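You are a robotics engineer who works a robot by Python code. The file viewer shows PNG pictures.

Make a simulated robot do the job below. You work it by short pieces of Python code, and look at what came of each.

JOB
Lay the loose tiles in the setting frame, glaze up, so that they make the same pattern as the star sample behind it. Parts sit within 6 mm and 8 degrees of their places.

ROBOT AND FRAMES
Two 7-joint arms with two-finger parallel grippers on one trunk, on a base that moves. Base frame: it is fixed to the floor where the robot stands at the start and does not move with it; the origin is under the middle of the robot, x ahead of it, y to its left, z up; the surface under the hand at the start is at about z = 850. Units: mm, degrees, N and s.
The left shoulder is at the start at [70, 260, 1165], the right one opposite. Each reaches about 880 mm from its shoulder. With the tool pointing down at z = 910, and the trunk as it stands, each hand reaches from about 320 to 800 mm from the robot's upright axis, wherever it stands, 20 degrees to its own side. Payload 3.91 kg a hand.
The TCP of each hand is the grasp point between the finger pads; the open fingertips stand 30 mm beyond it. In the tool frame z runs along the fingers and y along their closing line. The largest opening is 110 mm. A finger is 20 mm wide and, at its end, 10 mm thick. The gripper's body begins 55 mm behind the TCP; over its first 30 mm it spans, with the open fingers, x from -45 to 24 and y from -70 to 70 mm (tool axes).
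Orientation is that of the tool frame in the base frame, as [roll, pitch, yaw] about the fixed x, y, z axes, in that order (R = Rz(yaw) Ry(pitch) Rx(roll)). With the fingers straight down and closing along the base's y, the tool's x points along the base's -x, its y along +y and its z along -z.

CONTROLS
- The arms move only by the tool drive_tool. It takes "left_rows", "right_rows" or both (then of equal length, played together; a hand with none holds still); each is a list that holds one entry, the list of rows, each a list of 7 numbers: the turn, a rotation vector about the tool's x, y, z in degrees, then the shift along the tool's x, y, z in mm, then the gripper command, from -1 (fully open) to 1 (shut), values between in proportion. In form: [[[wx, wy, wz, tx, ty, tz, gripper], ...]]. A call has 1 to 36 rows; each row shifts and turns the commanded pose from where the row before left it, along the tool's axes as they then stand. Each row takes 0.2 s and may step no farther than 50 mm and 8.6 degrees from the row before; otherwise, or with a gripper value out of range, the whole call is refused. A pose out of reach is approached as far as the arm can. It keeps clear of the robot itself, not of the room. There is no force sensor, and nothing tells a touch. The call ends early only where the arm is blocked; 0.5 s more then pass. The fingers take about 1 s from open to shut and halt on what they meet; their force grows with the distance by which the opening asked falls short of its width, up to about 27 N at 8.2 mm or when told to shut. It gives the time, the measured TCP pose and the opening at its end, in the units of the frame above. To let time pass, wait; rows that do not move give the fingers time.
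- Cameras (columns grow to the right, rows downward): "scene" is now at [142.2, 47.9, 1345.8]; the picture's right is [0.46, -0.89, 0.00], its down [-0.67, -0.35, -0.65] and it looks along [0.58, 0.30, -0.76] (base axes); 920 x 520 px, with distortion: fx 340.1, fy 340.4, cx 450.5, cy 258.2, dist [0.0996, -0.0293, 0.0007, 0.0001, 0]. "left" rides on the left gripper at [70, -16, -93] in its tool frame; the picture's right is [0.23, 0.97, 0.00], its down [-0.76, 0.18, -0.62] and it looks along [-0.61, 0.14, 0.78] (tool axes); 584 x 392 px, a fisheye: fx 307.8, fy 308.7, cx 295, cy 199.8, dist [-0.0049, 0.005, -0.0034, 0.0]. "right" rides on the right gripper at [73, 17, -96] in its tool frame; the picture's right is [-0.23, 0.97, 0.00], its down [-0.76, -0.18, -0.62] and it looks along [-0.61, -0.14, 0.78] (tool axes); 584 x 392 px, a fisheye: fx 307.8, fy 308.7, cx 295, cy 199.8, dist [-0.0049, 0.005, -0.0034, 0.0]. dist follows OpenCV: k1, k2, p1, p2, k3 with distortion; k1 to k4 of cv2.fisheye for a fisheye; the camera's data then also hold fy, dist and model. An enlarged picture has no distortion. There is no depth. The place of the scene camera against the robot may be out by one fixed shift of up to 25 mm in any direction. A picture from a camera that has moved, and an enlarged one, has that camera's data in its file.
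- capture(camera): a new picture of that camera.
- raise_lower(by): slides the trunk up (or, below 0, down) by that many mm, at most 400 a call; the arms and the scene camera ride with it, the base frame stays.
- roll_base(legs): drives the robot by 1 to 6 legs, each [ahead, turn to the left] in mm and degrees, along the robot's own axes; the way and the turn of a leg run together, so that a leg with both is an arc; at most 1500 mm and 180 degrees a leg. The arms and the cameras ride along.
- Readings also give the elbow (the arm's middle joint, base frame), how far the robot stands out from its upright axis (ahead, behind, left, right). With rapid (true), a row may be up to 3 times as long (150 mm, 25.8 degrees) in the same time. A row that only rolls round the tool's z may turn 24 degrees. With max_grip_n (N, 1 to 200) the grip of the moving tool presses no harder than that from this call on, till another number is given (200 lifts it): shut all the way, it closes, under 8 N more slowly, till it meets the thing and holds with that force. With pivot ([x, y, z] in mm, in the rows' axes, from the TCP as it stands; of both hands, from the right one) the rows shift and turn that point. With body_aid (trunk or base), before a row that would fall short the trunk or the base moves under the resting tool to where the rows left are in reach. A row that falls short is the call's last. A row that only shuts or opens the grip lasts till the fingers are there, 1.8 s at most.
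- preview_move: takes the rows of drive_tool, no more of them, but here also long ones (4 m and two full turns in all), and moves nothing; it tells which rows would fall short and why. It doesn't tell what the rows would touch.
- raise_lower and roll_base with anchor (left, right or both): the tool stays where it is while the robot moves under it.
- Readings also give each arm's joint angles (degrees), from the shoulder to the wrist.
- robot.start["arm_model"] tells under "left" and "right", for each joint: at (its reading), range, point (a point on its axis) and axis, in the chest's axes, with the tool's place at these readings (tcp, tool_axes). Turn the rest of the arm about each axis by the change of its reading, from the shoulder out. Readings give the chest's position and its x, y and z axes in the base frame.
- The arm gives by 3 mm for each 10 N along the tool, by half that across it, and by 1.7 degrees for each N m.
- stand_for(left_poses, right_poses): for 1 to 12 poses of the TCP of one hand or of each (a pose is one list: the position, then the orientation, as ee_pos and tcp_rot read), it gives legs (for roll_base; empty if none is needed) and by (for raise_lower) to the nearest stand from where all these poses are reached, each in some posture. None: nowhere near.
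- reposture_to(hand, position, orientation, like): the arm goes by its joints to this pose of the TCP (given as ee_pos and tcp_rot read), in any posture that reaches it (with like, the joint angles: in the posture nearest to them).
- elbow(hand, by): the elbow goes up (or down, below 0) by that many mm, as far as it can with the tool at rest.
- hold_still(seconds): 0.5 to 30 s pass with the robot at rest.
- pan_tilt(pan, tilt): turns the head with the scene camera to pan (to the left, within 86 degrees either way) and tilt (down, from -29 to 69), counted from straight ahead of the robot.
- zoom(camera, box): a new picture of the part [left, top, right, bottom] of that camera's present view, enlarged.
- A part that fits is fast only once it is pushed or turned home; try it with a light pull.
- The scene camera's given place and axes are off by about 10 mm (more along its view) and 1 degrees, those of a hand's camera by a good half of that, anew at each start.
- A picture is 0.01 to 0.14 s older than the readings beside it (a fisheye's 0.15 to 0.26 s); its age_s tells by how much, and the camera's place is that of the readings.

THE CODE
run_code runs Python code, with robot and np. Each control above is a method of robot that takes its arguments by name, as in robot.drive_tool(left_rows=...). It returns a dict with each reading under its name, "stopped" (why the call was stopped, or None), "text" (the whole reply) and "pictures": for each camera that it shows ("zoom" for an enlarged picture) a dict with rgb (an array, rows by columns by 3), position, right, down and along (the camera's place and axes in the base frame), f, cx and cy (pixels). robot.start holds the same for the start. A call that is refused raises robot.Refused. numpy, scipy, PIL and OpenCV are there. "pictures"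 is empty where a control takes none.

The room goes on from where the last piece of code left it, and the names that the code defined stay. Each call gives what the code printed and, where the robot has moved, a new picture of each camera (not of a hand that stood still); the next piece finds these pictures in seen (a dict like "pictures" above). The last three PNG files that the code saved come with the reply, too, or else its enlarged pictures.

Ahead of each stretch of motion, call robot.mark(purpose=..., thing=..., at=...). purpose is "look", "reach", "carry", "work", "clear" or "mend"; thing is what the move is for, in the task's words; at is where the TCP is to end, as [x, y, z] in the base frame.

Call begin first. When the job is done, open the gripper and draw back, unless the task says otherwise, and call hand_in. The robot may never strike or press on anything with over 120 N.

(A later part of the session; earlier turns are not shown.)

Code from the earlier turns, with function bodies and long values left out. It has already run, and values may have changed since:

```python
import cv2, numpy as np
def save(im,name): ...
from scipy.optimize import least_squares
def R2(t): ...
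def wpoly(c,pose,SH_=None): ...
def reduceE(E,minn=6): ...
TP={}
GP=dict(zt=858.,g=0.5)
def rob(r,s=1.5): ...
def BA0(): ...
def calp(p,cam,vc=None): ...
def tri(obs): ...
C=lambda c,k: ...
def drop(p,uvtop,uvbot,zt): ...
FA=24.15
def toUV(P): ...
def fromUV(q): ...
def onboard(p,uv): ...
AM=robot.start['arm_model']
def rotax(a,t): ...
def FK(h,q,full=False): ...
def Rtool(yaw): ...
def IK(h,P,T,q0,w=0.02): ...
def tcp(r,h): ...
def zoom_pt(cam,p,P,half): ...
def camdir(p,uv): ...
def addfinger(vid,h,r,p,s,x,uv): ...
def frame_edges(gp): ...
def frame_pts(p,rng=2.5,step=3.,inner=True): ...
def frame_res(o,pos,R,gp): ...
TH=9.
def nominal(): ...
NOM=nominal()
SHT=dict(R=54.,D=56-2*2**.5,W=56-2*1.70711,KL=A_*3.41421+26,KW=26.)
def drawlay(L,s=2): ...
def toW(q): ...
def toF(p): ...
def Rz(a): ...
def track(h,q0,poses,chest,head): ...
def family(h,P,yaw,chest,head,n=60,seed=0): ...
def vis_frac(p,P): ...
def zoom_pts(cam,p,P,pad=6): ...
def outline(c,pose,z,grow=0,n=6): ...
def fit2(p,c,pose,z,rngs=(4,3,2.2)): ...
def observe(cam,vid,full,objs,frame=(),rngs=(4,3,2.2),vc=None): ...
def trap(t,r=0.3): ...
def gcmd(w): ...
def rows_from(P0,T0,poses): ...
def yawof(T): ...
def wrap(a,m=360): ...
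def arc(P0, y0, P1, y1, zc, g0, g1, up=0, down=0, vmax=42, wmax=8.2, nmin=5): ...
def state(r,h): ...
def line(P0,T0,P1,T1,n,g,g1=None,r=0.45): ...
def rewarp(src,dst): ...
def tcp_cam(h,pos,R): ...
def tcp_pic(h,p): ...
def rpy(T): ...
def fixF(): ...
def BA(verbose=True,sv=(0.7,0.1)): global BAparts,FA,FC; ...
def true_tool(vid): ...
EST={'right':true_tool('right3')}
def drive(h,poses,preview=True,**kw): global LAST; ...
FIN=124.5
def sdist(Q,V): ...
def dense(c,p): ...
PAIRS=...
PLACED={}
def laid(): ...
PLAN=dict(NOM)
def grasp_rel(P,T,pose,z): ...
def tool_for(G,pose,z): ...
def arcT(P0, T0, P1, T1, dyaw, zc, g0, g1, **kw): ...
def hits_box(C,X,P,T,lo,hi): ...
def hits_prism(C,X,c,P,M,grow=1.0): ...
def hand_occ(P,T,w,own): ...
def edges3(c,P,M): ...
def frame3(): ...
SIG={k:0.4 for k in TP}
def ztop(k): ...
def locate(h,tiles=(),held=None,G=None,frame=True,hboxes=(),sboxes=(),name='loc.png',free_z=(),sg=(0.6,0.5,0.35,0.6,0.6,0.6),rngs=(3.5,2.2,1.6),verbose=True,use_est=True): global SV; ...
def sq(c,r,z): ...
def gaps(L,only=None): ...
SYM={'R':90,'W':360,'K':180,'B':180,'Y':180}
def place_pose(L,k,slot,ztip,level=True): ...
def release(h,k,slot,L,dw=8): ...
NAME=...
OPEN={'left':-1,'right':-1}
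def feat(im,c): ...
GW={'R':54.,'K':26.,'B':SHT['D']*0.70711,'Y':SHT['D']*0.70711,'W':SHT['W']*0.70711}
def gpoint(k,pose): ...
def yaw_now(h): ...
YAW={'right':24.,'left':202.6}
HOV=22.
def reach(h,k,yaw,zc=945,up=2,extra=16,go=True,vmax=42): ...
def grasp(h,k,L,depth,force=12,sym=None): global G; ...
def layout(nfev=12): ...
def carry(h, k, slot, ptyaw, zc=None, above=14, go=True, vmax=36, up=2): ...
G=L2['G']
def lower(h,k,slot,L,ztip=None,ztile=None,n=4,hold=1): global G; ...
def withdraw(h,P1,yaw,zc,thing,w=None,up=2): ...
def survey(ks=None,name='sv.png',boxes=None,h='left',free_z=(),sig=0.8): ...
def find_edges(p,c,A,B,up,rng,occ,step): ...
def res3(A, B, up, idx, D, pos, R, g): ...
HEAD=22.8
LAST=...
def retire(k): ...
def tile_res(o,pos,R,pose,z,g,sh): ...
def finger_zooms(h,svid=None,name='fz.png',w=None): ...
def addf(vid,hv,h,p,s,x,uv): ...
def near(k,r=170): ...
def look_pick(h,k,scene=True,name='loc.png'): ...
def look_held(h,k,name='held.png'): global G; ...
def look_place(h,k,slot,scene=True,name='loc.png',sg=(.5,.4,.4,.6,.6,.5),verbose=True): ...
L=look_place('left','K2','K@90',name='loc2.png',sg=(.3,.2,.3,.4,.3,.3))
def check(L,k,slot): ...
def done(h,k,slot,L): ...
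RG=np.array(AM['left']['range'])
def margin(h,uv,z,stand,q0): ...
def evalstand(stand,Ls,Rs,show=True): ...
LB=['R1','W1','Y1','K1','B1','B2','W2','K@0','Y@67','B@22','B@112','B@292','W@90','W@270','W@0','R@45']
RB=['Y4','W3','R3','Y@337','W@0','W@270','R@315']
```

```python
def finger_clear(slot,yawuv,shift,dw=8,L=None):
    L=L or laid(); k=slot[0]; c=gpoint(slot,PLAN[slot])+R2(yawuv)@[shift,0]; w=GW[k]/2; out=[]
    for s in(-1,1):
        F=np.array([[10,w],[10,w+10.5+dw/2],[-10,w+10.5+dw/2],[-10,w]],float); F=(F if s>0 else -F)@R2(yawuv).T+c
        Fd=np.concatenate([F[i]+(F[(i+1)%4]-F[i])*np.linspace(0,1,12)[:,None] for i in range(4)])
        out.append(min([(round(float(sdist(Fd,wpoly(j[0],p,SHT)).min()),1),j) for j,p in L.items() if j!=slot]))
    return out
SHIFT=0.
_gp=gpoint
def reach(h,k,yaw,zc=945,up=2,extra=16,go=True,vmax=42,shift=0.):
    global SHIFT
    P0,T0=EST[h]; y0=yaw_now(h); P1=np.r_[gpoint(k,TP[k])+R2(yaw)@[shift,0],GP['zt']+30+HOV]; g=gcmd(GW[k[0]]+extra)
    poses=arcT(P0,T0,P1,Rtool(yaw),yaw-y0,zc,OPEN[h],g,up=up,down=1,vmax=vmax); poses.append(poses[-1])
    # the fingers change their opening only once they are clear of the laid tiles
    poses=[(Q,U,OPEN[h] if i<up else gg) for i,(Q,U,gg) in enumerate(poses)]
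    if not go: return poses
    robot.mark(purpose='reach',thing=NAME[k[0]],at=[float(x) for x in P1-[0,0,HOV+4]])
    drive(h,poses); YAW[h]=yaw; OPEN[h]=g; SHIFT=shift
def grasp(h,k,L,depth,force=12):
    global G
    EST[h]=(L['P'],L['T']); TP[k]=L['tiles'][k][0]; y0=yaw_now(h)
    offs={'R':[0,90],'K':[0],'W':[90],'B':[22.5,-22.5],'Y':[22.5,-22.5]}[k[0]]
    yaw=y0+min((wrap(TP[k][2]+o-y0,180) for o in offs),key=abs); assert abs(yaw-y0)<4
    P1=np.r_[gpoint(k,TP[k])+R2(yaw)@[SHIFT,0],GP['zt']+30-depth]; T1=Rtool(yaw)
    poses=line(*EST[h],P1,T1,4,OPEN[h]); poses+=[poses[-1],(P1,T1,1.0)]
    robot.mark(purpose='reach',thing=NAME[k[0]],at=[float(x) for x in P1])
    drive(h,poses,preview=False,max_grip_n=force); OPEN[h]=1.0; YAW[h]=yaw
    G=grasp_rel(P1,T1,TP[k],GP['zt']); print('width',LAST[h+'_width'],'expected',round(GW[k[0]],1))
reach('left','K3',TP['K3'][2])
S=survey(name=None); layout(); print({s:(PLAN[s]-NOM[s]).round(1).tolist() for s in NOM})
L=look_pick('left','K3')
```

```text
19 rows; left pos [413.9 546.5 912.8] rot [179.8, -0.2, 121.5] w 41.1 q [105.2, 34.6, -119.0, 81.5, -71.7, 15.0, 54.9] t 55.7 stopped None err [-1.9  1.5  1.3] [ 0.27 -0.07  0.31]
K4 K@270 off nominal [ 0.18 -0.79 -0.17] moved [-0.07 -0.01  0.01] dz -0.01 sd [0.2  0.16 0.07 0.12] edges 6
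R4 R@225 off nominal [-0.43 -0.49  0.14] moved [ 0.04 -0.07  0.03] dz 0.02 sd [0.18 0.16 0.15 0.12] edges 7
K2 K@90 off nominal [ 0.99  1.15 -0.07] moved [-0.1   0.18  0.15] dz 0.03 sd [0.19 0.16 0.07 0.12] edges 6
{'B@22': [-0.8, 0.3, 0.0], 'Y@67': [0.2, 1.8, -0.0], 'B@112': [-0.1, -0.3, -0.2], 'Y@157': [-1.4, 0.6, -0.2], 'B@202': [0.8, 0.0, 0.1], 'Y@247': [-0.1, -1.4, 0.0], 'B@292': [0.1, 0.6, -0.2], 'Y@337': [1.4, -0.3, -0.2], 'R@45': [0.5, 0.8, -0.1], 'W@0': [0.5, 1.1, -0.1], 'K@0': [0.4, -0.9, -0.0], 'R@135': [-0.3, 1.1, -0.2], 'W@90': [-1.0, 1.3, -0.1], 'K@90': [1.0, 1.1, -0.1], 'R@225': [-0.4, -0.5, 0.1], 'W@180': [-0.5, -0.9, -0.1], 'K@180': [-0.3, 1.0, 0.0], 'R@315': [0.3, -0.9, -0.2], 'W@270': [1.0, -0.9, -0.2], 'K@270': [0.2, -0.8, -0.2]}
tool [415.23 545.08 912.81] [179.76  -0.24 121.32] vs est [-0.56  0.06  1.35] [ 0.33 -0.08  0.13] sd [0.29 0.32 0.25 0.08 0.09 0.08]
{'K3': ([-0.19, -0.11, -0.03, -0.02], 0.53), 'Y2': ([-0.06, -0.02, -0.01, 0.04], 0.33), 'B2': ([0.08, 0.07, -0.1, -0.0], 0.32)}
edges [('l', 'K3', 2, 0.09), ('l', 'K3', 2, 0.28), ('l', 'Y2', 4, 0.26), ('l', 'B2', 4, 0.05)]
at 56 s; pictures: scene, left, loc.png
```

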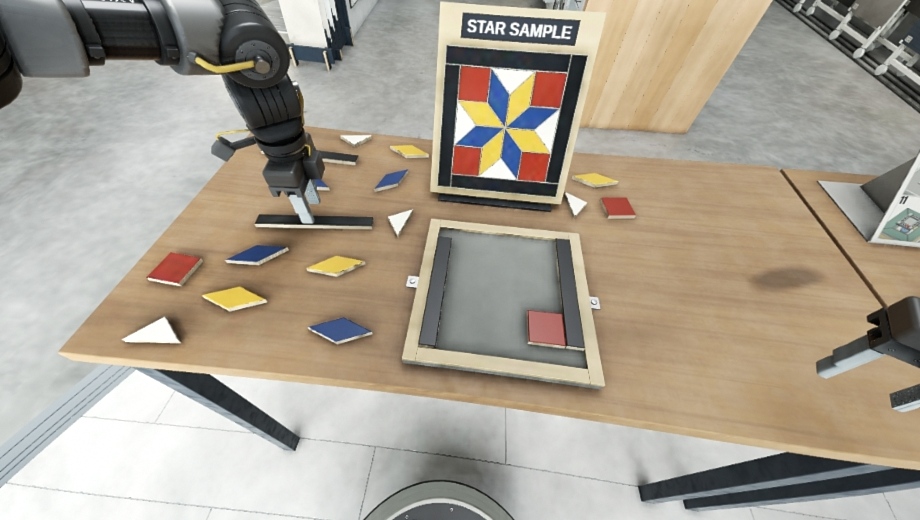

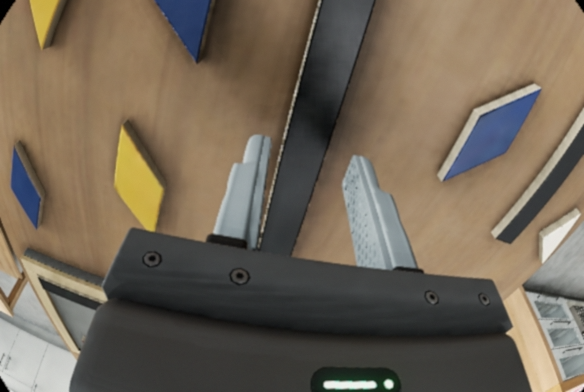

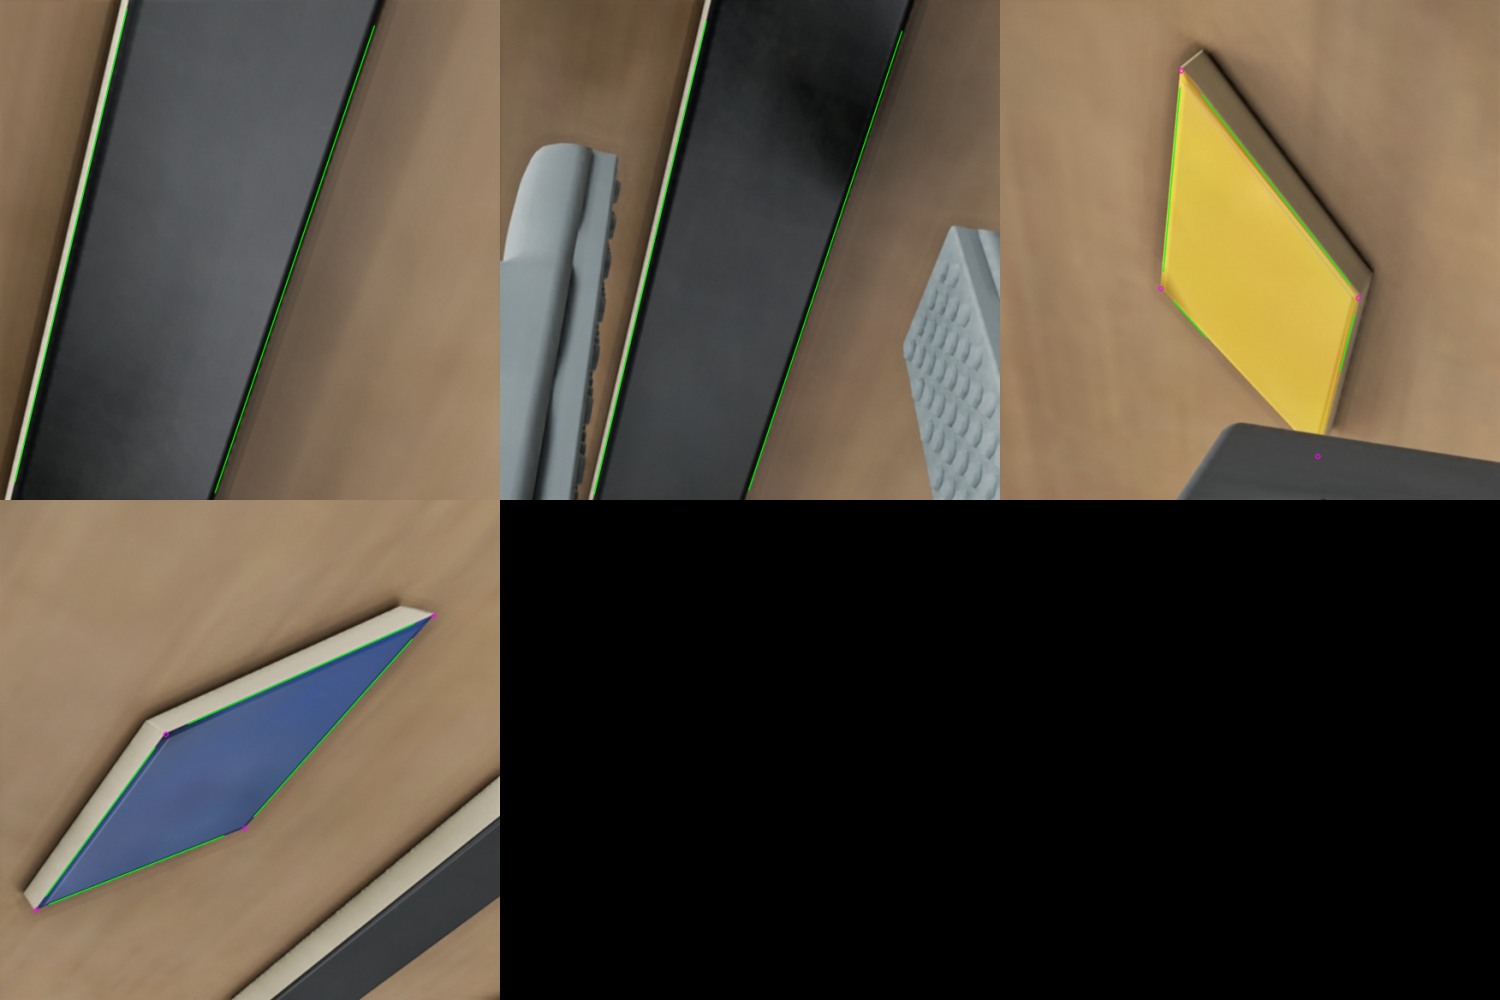

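```python
JOINTS=[];TIPS=[]
for a,b in PAIRS:
    Va,Vb=wpoly(a[0],NOM[a],SHT),wpoly(b[0],NOM[b],SHT); found=False
    for i in range(len(Va)):
        for j in range(len(Vb)):
            da=np.roll(Va,-1,0)[i]-Va[i]; db=np.roll(Vb,-1,0)[j]-Vb[j]; la,lb=np.linalg.norm(da),np.linalg.norm(db)
            if da@db/la/lb<-0.999:
                n=np.array([da[1],-da[0]])/la; t=np.sort((np.array([Vb[j],Vb[j]+db])-Va[i])@da/la)
                if abs((Vb[j]-Va[i])@n-2)<0.3 and min(t[1],la)-max(t[0],0)>10:
                    JOINTS.append((a,i,b,j) if la>=lb else (b,j,a,i)); found=True
    if not found: TIPS.append((a,b))
print(len(JOINTS),len(TIPS))
def canon(s,p): return np.r_[p[:2],NOM[s][2]+wrap(p[2]-NOM[s][2],SYM[s[0]])]
def gaps(L,only=None):
    V={s:wpoly(s[0],canon(s,p),SHT) for s,p in L.items()}; out={}
    for a,i,b,j in JOINTS:
        if a in L and b in L and (only is None or a in only or b in only):
            A=V[a];B=V[b]; d=A[(i+1)%len(A)]-A[i]; n=np.array([d[1],-d[0]])/np.linalg.norm(d); out[a,b]=(B[[j,(j+1)%len(B)]]-A[i])@n
    for a,b in TIPS:
        if a in L and b in L and (only is None or a in only or b in only): out[a,b]=np.array([min(sdist(V[a],V[b]).min(),sdist(V[b],V[a]).min())])
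    for a in L:
        if a[0]=='K' and (only is None or a in only): out[a,'rim']=np.tile((FIN-np.abs(V[a])).ravel(),2)
    return out
PLAN.update({s:NOM[s].copy() for s in NOM}); layout(); print({s:(PLAN[s]-NOM[s]).round(1).tolist() for s in NOM})
print({k:v.round(1) for k,v in gaps(PLAN,['K@180']).items() if k[1]!='rim'},gaps(PLAN,['K@180'])['K@180','rim'].min())
grasp('left','K3',L,4.0); H=look_held('left','K3',None)
assert abs(LAST['left_width']-26)<1.5
carry('left','K3','K@180',FA+90,above=18,vmax=40)
L=look_place('left','K3','K@180'); check(L,'K3','K@180')
```

```text
40 24
{'B@22': [0.1, 0.3, 0.0], 'Y@67': [0.1, 0.6, -0.0], 'B@112': [0.0, 0.6, -0.2], 'Y@157': [-0.1, 0.4, -0.2], 'B@202': [-0.2, -0.1, 0.1], 'Y@247': [-0.2, -0.4, 0.0], 'B@292': [-0.1, -0.3, -0.1], 'Y@337': [0.1, -0.2, -0.2], 'R@45': [0.3, 0.6, -0.1], 'W@0': [0.2, 0.0, -0.1], 'K@0': [0.3, -0.8, -0.1], 'R@135': [-0.1, 0.8, -0.1], 'W@90': [0.1, 1.0, -0.1], 'K@90': [1.0, 1.1, -0.1], 'R@225': [-0.4, -0.5, 0.1], 'W@180': [-0.2, 0.2, -0.0], 'K@180': [-0.2, 0.9, -0.0], 'R@315': [0.0, -0.6, -0.1], 'W@270': [-0.1, -0.7, -0.1], 'K@270': [0.2, -0.8, -0.2]}
{('K@180', 'R@135'): array([2.2, 2.1]), ('K@90', 'K@180'): array([2.4, 2.4]), ('K@180', 'R@225'): array([1.8, 1.9]), ('K@180', 'W@180'): array([2., 2.]), ('K@180', 'K@270'): array([2.5, 2.4]), ('Y@157', 'K@180'): array([3.6]), ('B@202', 'K@180'): array([3.5])} 1.5959384002372587
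6 rows; left pos [413.7 545.5 884.7] rot [179.9, -0.2, 121.5] w 26.2 q [102.0, 34.3, -119.1, 80.4, -69.6, 13.2, 54.6] t 58.2 stopped None err [-1.9  0.6 -0.8] [0.22 0.02 0.34]
width 26.2 expected 26.0
held d [-0.   -0.11  0.16  0.02 -0.11 -0.04] depth 3.84 edges 3
20 rows; left pos [368.2 105.1 915.1] rot [180.0, -0.3, 114.3] w 26.2 q [106.8, -9.0, -106.2, 108.7, -67.2, 9.9, 118.9] t 62.5 stopped None err [ 0.5 -1.8 -0.3] [0.16 0.1  0.23]
tool [368.06 106.39 915.26] [-179.95   -0.27  114.13] vs est [ 0.35 -0.48 -0.17] [0.11 0.13 0.06] sd [0.36 0.73 0.34 0.09 0.07 0.07]
scene d [ 0.26  0.05 -0.07  0.01 -0.02 -0.01]
held d [ 0.   -0.04 -0.28 -0.17  0.08  0.06] sd [0.5  0.09 0.32 0.53 0.32 0.1 ] uv [-109.79  -13.64] ang 89.96 bottom above floor 18.11 tilt [-0.1  -0.24] depth 4.12
{'K4': ([0.0, 0.0, -0.0, 0.0], 0.25), 'R4': ([0.0, 0.0, 0.0, -0.0], 0.25), 'K2': ([-0.0, -0.07, -0.11, 0.01], 0.14)}
edges [('l', 'K3', 2, 0.06), ('l', 'K3', 2, 0.04), ('l', 'F', 1, 0.05), ('l', 'K3', 1, 0.1), ('l', 'F', 1, 0.03), ('s', 'K2', 2, 0.08), ('s', 'K3', 1, 0.05), ('s', 'F', 2, 0.04), ('s', 'K2', 2, 0.09), ('s', 'F', 2, 0.07), ('s', 'K3', 1, 0.06), ('s', 'F', 1, 0.09), ('s', 'K2', 2, 0.09), ('s', 'K3', 1, 0.07), ('s', 'F', 2, 0.08), ('s', 'F', 1, 0.02)]
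off plan [ 0.05 -0.51 -0.01] gaps {'K@90': 3.0, 'R@225': 1.7, 'K@270': 2.4, 'rim': 1.6} tip over tile tops 13.99 underside 18.11
at 62 s; pictures: scene, left
```

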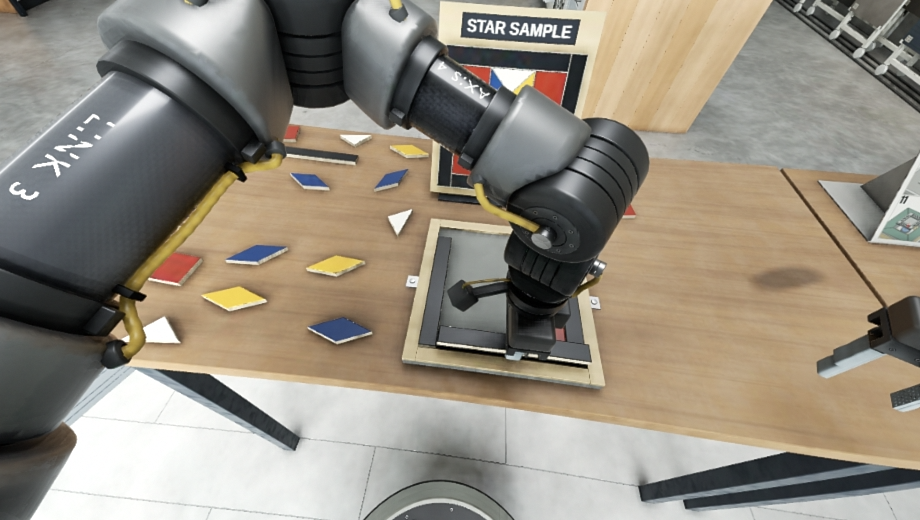

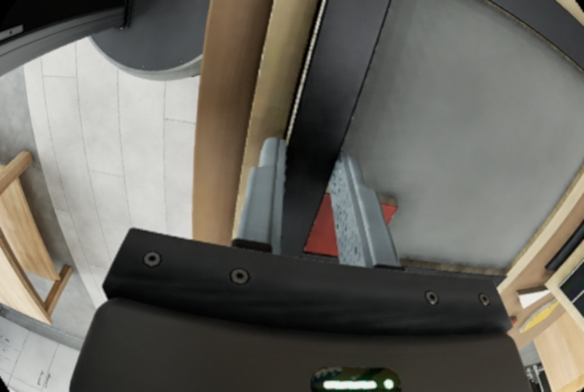

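```python
def hand_occ(P,T,w,own):
    m=0.8 if own else 1.5
    B=[([-10-m,w/2+0.3,-55],[10+m,w/2+11+m,30+m]),([-10-m,-w/2-11-m,-55],[10+m,-w/2-0.3,30+m]),([-10-m,w/2+.3,-55],[10+m,w/2+18,12]),([-10-m,-w/2-18,-55],[10+m,-w/2-.3,12]),([-26,-72,-100],[26,72,-53])]
    if not own: B+=[([-46,-22,-95],[0,22,-53]),([-36,-36,-250],[36,36,-95])]
    return lambda C,X: np.any([hits_box(C,X,P,T,lo,hi) for lo,hi in B],0)
_save=save
def save(im,name):
    if im.shape[0]*im.shape[1]>2.0e6:
        s=np.sqrt(2.0e6/(im.shape[0]*im.shape[1])); im=cv2.resize(np.ascontiguousarray(im).astype(np.uint8),None,fx=s,fy=s,interpolation=cv2.INTER_AREA)
    _save(im,name)
L=look_place('left','K3','K@180',name='loc3.png'); check(L,'K3','K@180')
```

```text
tool [367.67 106.85 915.57] [-179.92   -0.25  114.05] vs est [-0.04 -0.03  0.15] [ 0.09  0.15 -0.02] sd [0.22 0.4  0.29 0.09 0.06 0.07]
scene d [ 0.27 -0.09 -0.52 -0.01  0.01 -0.02]
held d [ 0.23 -0.16 -0.7  -0.06 -0.51  0.23] sd [0.43 0.08 0.27 0.34 0.22 0.08] uv [-110.1   -12.85] ang 89.72 bottom above floor 18.84 tilt [0.05 0.37] depth 4.53
{'K4': ([-0.01, 0.03, 0.01, -0.0], 0.24), 'R4': ([-0.02, 0.04, -0.01, -0.0], 0.24), 'K2': ([0.05, -0.14, -0.08, 0.01], 0.14)}
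edges [('l', 'K3', 2, 0.06), ('l', 'K3', 2, 0.12), ('l', 'F', 1, 0.2), ('l', 'K3', 1, 0.12), ('l', 'F', 1, 0.08), ('s', 'K2', 3, 0.15), ('s', 'K3', 3, 0.11), ('s', 'F', 2, 0.13), ('s', 'K2', 3, 0.08), ('s', 'F', 2, 0.08), ('s', 'K4', 1, 0.07), ('s', 'K3', 3, 0.09), ('s', 'F', 2, 0.21), ('s', 'K2', 3, 0.11), ('s', 'K3', 3, 0.08), ('s', 'F', 2, 0.17), ('s', 'K4', 1, 0.04), ('s', 'R4', 1, 0.02), ('s', 'K3', 3, 0.17), ('s', 'F', 2, 0.12)]
off plan [-0.26  0.28 -0.25] gaps {'K@90': 2.1, 'R@225': 2.1, 'K@270': 3.1, 'rim': 0.9} tip over tile tops 14.31 underside 18.84
at 62 s; pictures: loc3.png
```

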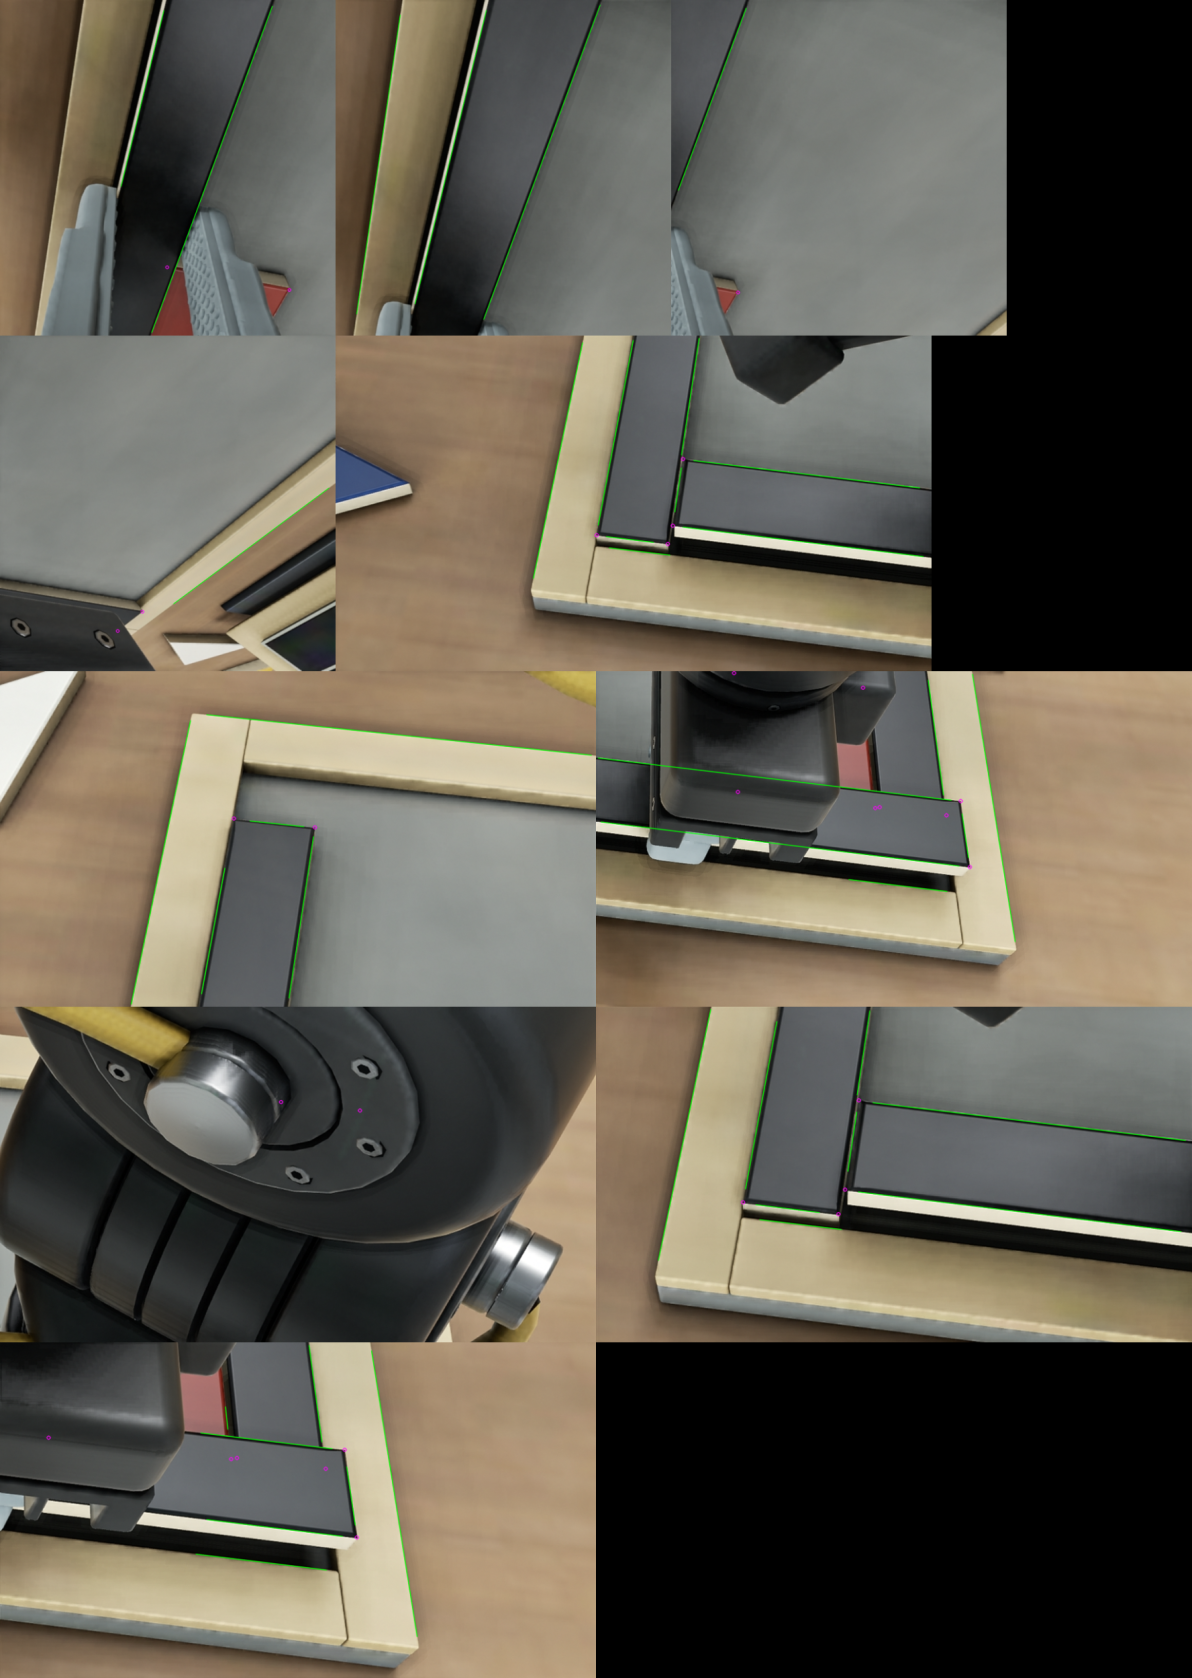

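```python
lower('left','K3','K@180',L,ztip=868.8,n=5)
L=look_place('left','K3','K@180',name='loc.png',sg=(.3,.2,.3,.4,.3,.3)); e,g=check(L,'K3','K@180')
```

```text
6 rows; left pos [369.2 107.2 898.3] rot [-179.9, -0.3, 114.3] w 26.2 q [104.7, -9.4, -107.7, 108.0, -66.7, 8.0, 118.2] t 63.7 stopped None err [ 1.2  0.5 -0.5] [ 0.03  0.04 -0.  ]
tool [367.94 107.73 899.03] [-179.87   -0.23  114.07] vs est [-0.08  1.03  0.23] [-0.04  0.03 -0.23] sd [0.17 0.28 0.27 0.09 0.06 0.07]
scene d [ 0.35  0.03 -0.65  0.01  0.02 -0.04]
held d [ 0.25 -0.12 -0.16  0.11 -0.16  0.09] sd [0.28 0.08 0.23 0.29 0.19 0.08] uv [-109.63  -11.92] ang 89.66 bottom above floor 2.46 tilt [0.2  0.55] depth 4.7
{'K4': ([-0.03, 0.07, -0.01, -0.0], 0.24), 'R4': ([0.01, -0.02, 0.01, 0.0], 0.24), 'K2': ([0.11, -0.06, -0.0, 0.02], 0.14)}
edges [('l', 'K3', 2, 0.19), ('l', 'F', 1, 0.09), ('l', 'K3', 2, 0.12), ('l', 'F', 1, 0.12), ('l', 'K3', 1, 0.12), ('l', 'F', 1, 0.07), ('s', 'K2', 3, 0.11), ('s', 'K3', 3, 0.14), ('s', 'F', 2, 0.23), ('s', 'K2', 3, 0.59), ('s', 'F', 2, 0.11), ('s', 'K4', 2, 0.09), ('s', 'R4', 1, 0.14), ('s', 'K3', 3, 0.2), ('s', 'F', 1, 0.19), ('s', 'K2', 3, 0.12), ('s', 'K3', 3, 0.14), ('s', 'F', 2, 0.27), ('s', 'K4', 2, 0.07), ('s', 'R4', 1, 0.18), ('s', 'K3', 3, 0.19), ('s', 'F', 1, 0.2)]
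off plan [ 0.21  1.21 -0.31] gaps {'K@90': 1.0, 'R@225': 1.7, 'K@270': 2.8, 'rim': 1.2} tip over tile tops -2.24 underside 2.46
at 64 s; pictures: scene, left, loc.png
```

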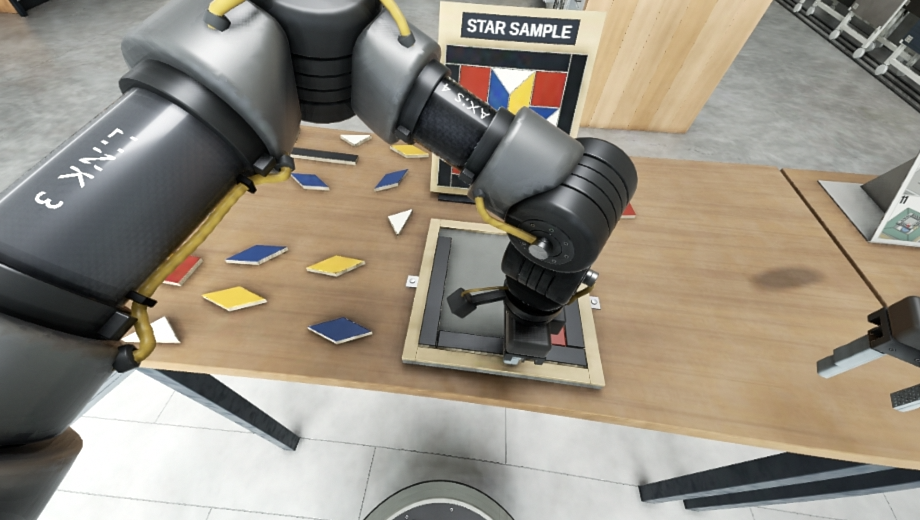

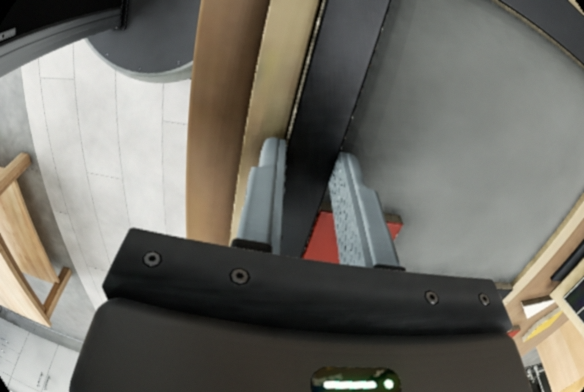

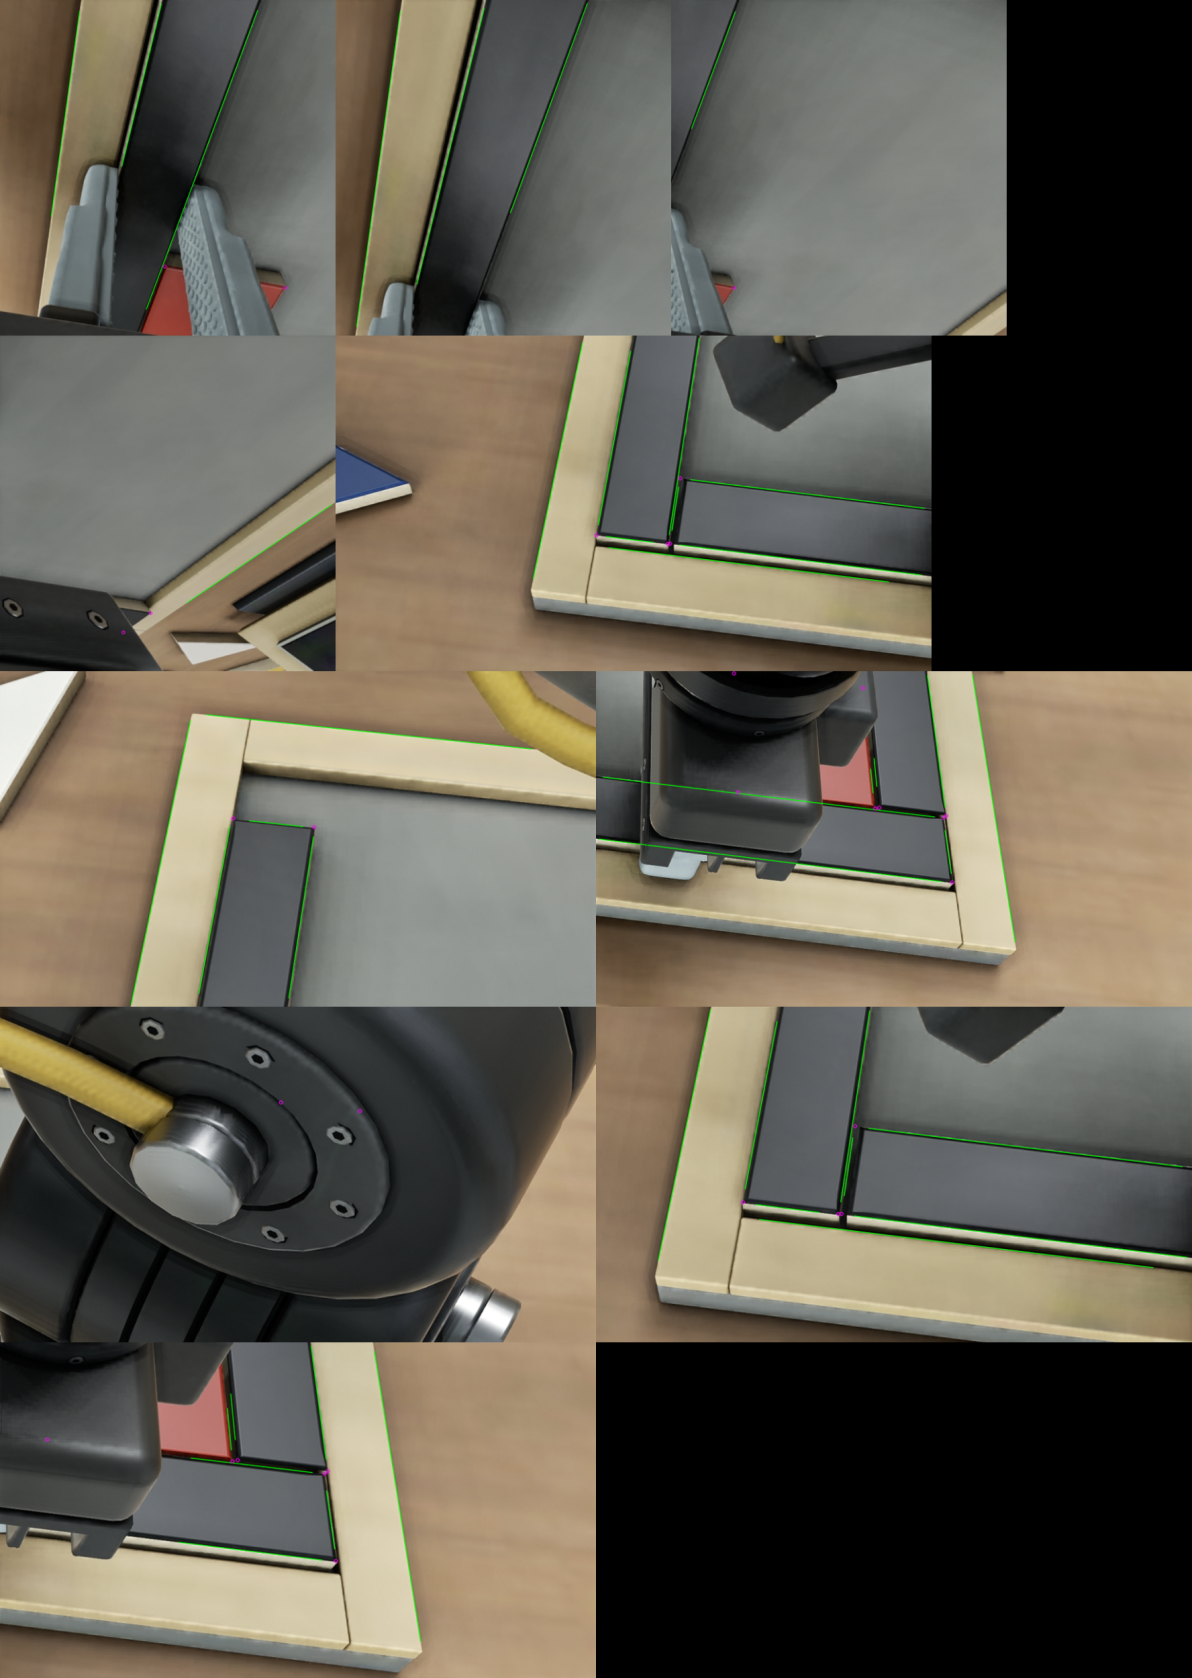

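```python
done('left','K3','K@180',L)
print([(s,finger_clear('B@202',45,s)) for s in(0,2,3,4)])
print([(s,finger_clear('Y@157',135,s,L={**laid(),'B@202':PLAN['B@202']})) for s in(0,2,3,4)])
print([(s,finger_clear('B@112',90,s,L={**laid(),'B@202':PLAN['B@202'],'Y@157':PLAN['Y@157']})) for s in(0,2,3,4)])
reach('left','B4',TP['B4'][2]+22.5,shift=3.,zc=938)
L=look_pick('left','B4')
```

```text
1 rows; left pos [369.4 107.  898.3] rot [-179.9, -0.3, 114.3] w 34.0 q [104.7, -9.4, -107.7, 107.9, -66.7, 8.0, 118.1] t 64.5 stopped None err [ 1.5 -0.7 -0.7] [0.07 0.   0.23]
[(0, [(0.3, 'R@225'), (18.0, 'K@180')]), (2, [(2.1, 'R@225'), (19.4, 'K@180')]), (3, [(3.1, 'R@225'), (20.1, 'K@180')]), (4, [(4.1, 'R@225'), (20.8, 'K@180')])]
[(0, [(27.4, 'B@202'), (-0.6, 'B@202')]), (2, [(28.9, 'B@202'), (1.4, 'B@202')]), (3, [(29.6, 'B@202'), (2.4, 'B@202')]), (4, [(30.3, 'B@202'), (3.4, 'B@202')])]
[(0, [(27.3, 'Y@157'), (-0.5, 'Y@157')]), (2, [(28.7, 'Y@157'), (1.5, 'Y@157')]), (3, [(29.4, 'Y@157'), (2.5, 'Y@157')]), (4, [(30.1, 'Y@157'), (3.5, 'Y@157')])]
13 rows; left pos [260.  348.3 910.7] rot [-179.9, 0.3, 139.2] w 53.5 q [107.4, 32.9, -113.1, 138.6, -70.1, -0.2, 129.1] t 67.2 stopped None err [-1.  -1.3 -0.8] [-0.27 -0.16  0.49]
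tool [260.28 348.61 911.02] [-179.87    0.25  139.16] vs est [-0.77 -0.95 -0.45] [-0.27 -0.11  0.45] sd [0.4  0.35 0.34 0.09 0.09 0.09]
{'B4': ([0.28, -0.3, 0.15, -0.05], 0.36), 'Y2': ([0.08, -0.29, 0.08, 0.04], 0.33)}
edges [('l', 'B4', 4, 0.15), ('l', 'Y2', 4, 0.13)]
at 67 s; pictures: scene, left, loc.png
```

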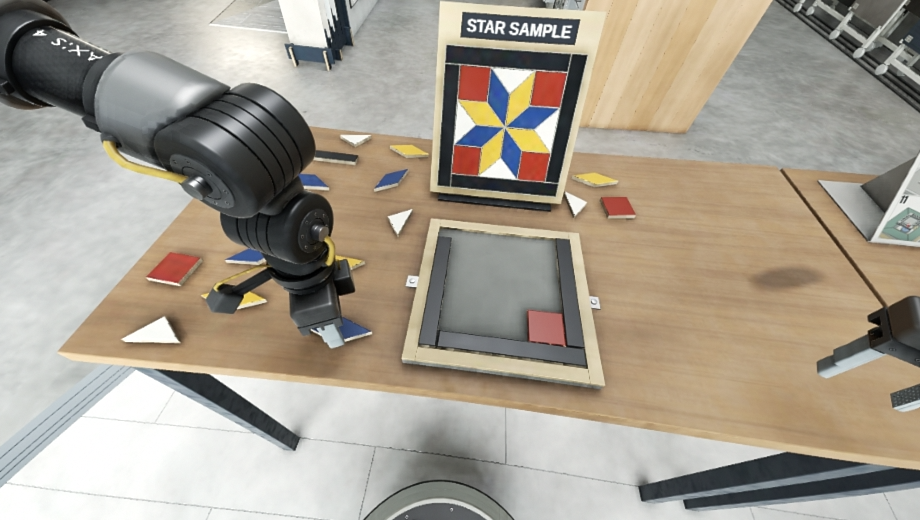

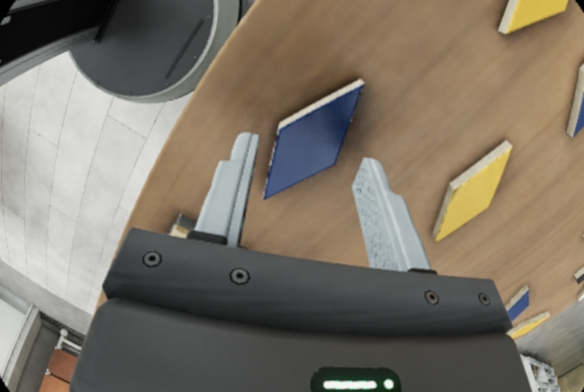

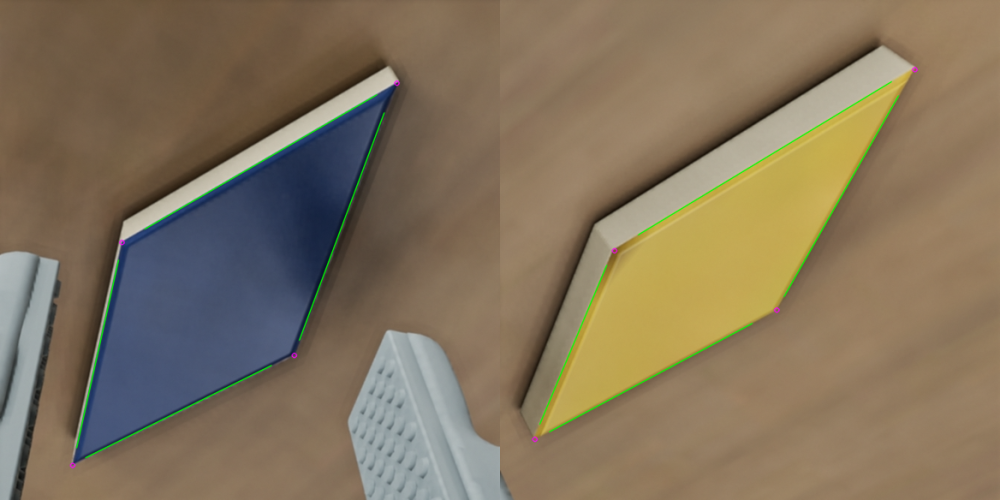

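```python
S=survey(name='sv.png'); layout()
def pick_carry(h,k,slot,yaw,depth,L,above=18,zc=None,force=12):
    grasp(h,k,L,depth,force); H=look_held(h,k,None)
    assert abs(LAST[h+'_width']-GW[k[0]])<2.0
    carry(h,k,slot,yaw,above=above,vmax=40,zc=zc)
    L=look_place(h,k,slot); check(L,k,slot); return L
L=pick_carry('left','B4','B@202',FA+45,4.5,L,zc=932)
```

```text
K4 K@270 off nominal [-0.04 -0.64 -0.18] moved [-0.23 -0.02  0.01] dz -0.0 sd [0.2  0.17 0.07 0.12] edges 6
R4 R@225 off nominal [-0.85 -0.43 -0.04] moved [-0.41 -0.09 -0.19] dz 0.05 sd [0.19 0.17 0.18 0.12] edges 7
K2 K@90 off nominal [ 1.09  1.04 -0.05] moved [ 0.03 -0.    0.02] dz 0.01 sd [0.2  0.17 0.07 0.12] edges 6
K3 K@180 off nominal [ 0.62  2.02 -0.14] moved [0.62 0.21 0.21] dz 0.06 sd [0.17 0.19 0.06 0.12] edges 6
6 rows; left pos [262.1 347.5 883.7] rot [179.9, -0.3, 138.7] w 37.3 q [103.4, 31.9, -114.4, 136.4, -70.2, -4.2, 127.2] t 69.9 stopped None err [ 0.8 -1.8 -1.3] [ 0.27  0.16 -0.16]
width 37.3 expected 37.6
held d [ 0.61 -0.03 -0.31 -0.04 -0.21 -0.35] depth 4.81 edges 3
15 rows; left pos [428.2 126.8 912.7] rot [-179.8, -0.5, 68.8] w 37.3 q [107.1, -9.1, -111.0, 96.0, -65.2, 14.4, 61.1] t 73.3 stopped None err [ 0.1 -1.5 -1.8] [ 0.33  0.04 -0.  ]
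tool [427.36 126.59 912.74] [-179.75   -0.29   68.5 ] vs est [-0.71 -1.72 -1.72] [ 0.16  0.17 -0.31] sd [0.16 0.14 0.11 0.07 0.05 0.05]
scene d [ 0.09  0.04 -0.19  0.01  0.    0.01]
held d [ 0.16 -0.14 -0.4   0.54  0.07  0.19] sd [0.13 0.12 0.29 0.39 0.39 0.21] uv [-48.96 -20.86] ang 22.02 bottom above floor 16.68 tilt [ 0.41 -0.64] depth 5.21
{'K4': ([0.06, -0.02, 0.02, 0.05], 0.15), 'R4': ([-0.07, 0.08, 0.05, 0.04], 0.14), 'K2': ([-0.12, 0.09, -0.16, 0.04], 0.14), 'K3': ([0.27, -0.77, 0.03, 0.01], 0.13)}
edges [('l', 'K4', 1, 0.07), ('l', 'R4', 1, 0.03), ('l', 'K3', 1, 0.42), ('l', 'B4', 3, 0.04), ('l', 'B4', 2, 0.05), ('l', 'K4', 2, 0.04), ('l', 'B4', 2, 0.05), ('l', 'F', 1, 0.13), ('l', 'K2', 1, 0.26), ('l', 'K3', 3, 0.41), ('l', 'F', 1, 0.24), ('l', 'K4', 3, 0.07), ('l', 'F', 1, 0.16), ('s', 'K2', 3, 0.15), ('s', 'K3', 3, 1.27), ('s', 'F', 2, 0.1), ('s', 'K2', 3, 0.09), ('s', 'F', 2, 0.09), ('s', 'K4', 3, 0.12), ('s', 'R4', 3, 0.48), ('s', 'K3', 3, 0.23), ('s', 'B4', 2, 0.31), ('s', 'F', 2, 0.19), ('s', 'K4', 1, 0.01), ('s', 'F', 1, 0.18)]
off plan [-1.38 -0.97 -0.49] gaps {'R@225': 1.2, 'K@180': 1.6} tip over tile tops 11.48 underside 16.68
at 73 s; pictures: scene, left, sv.png, loc.png
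```

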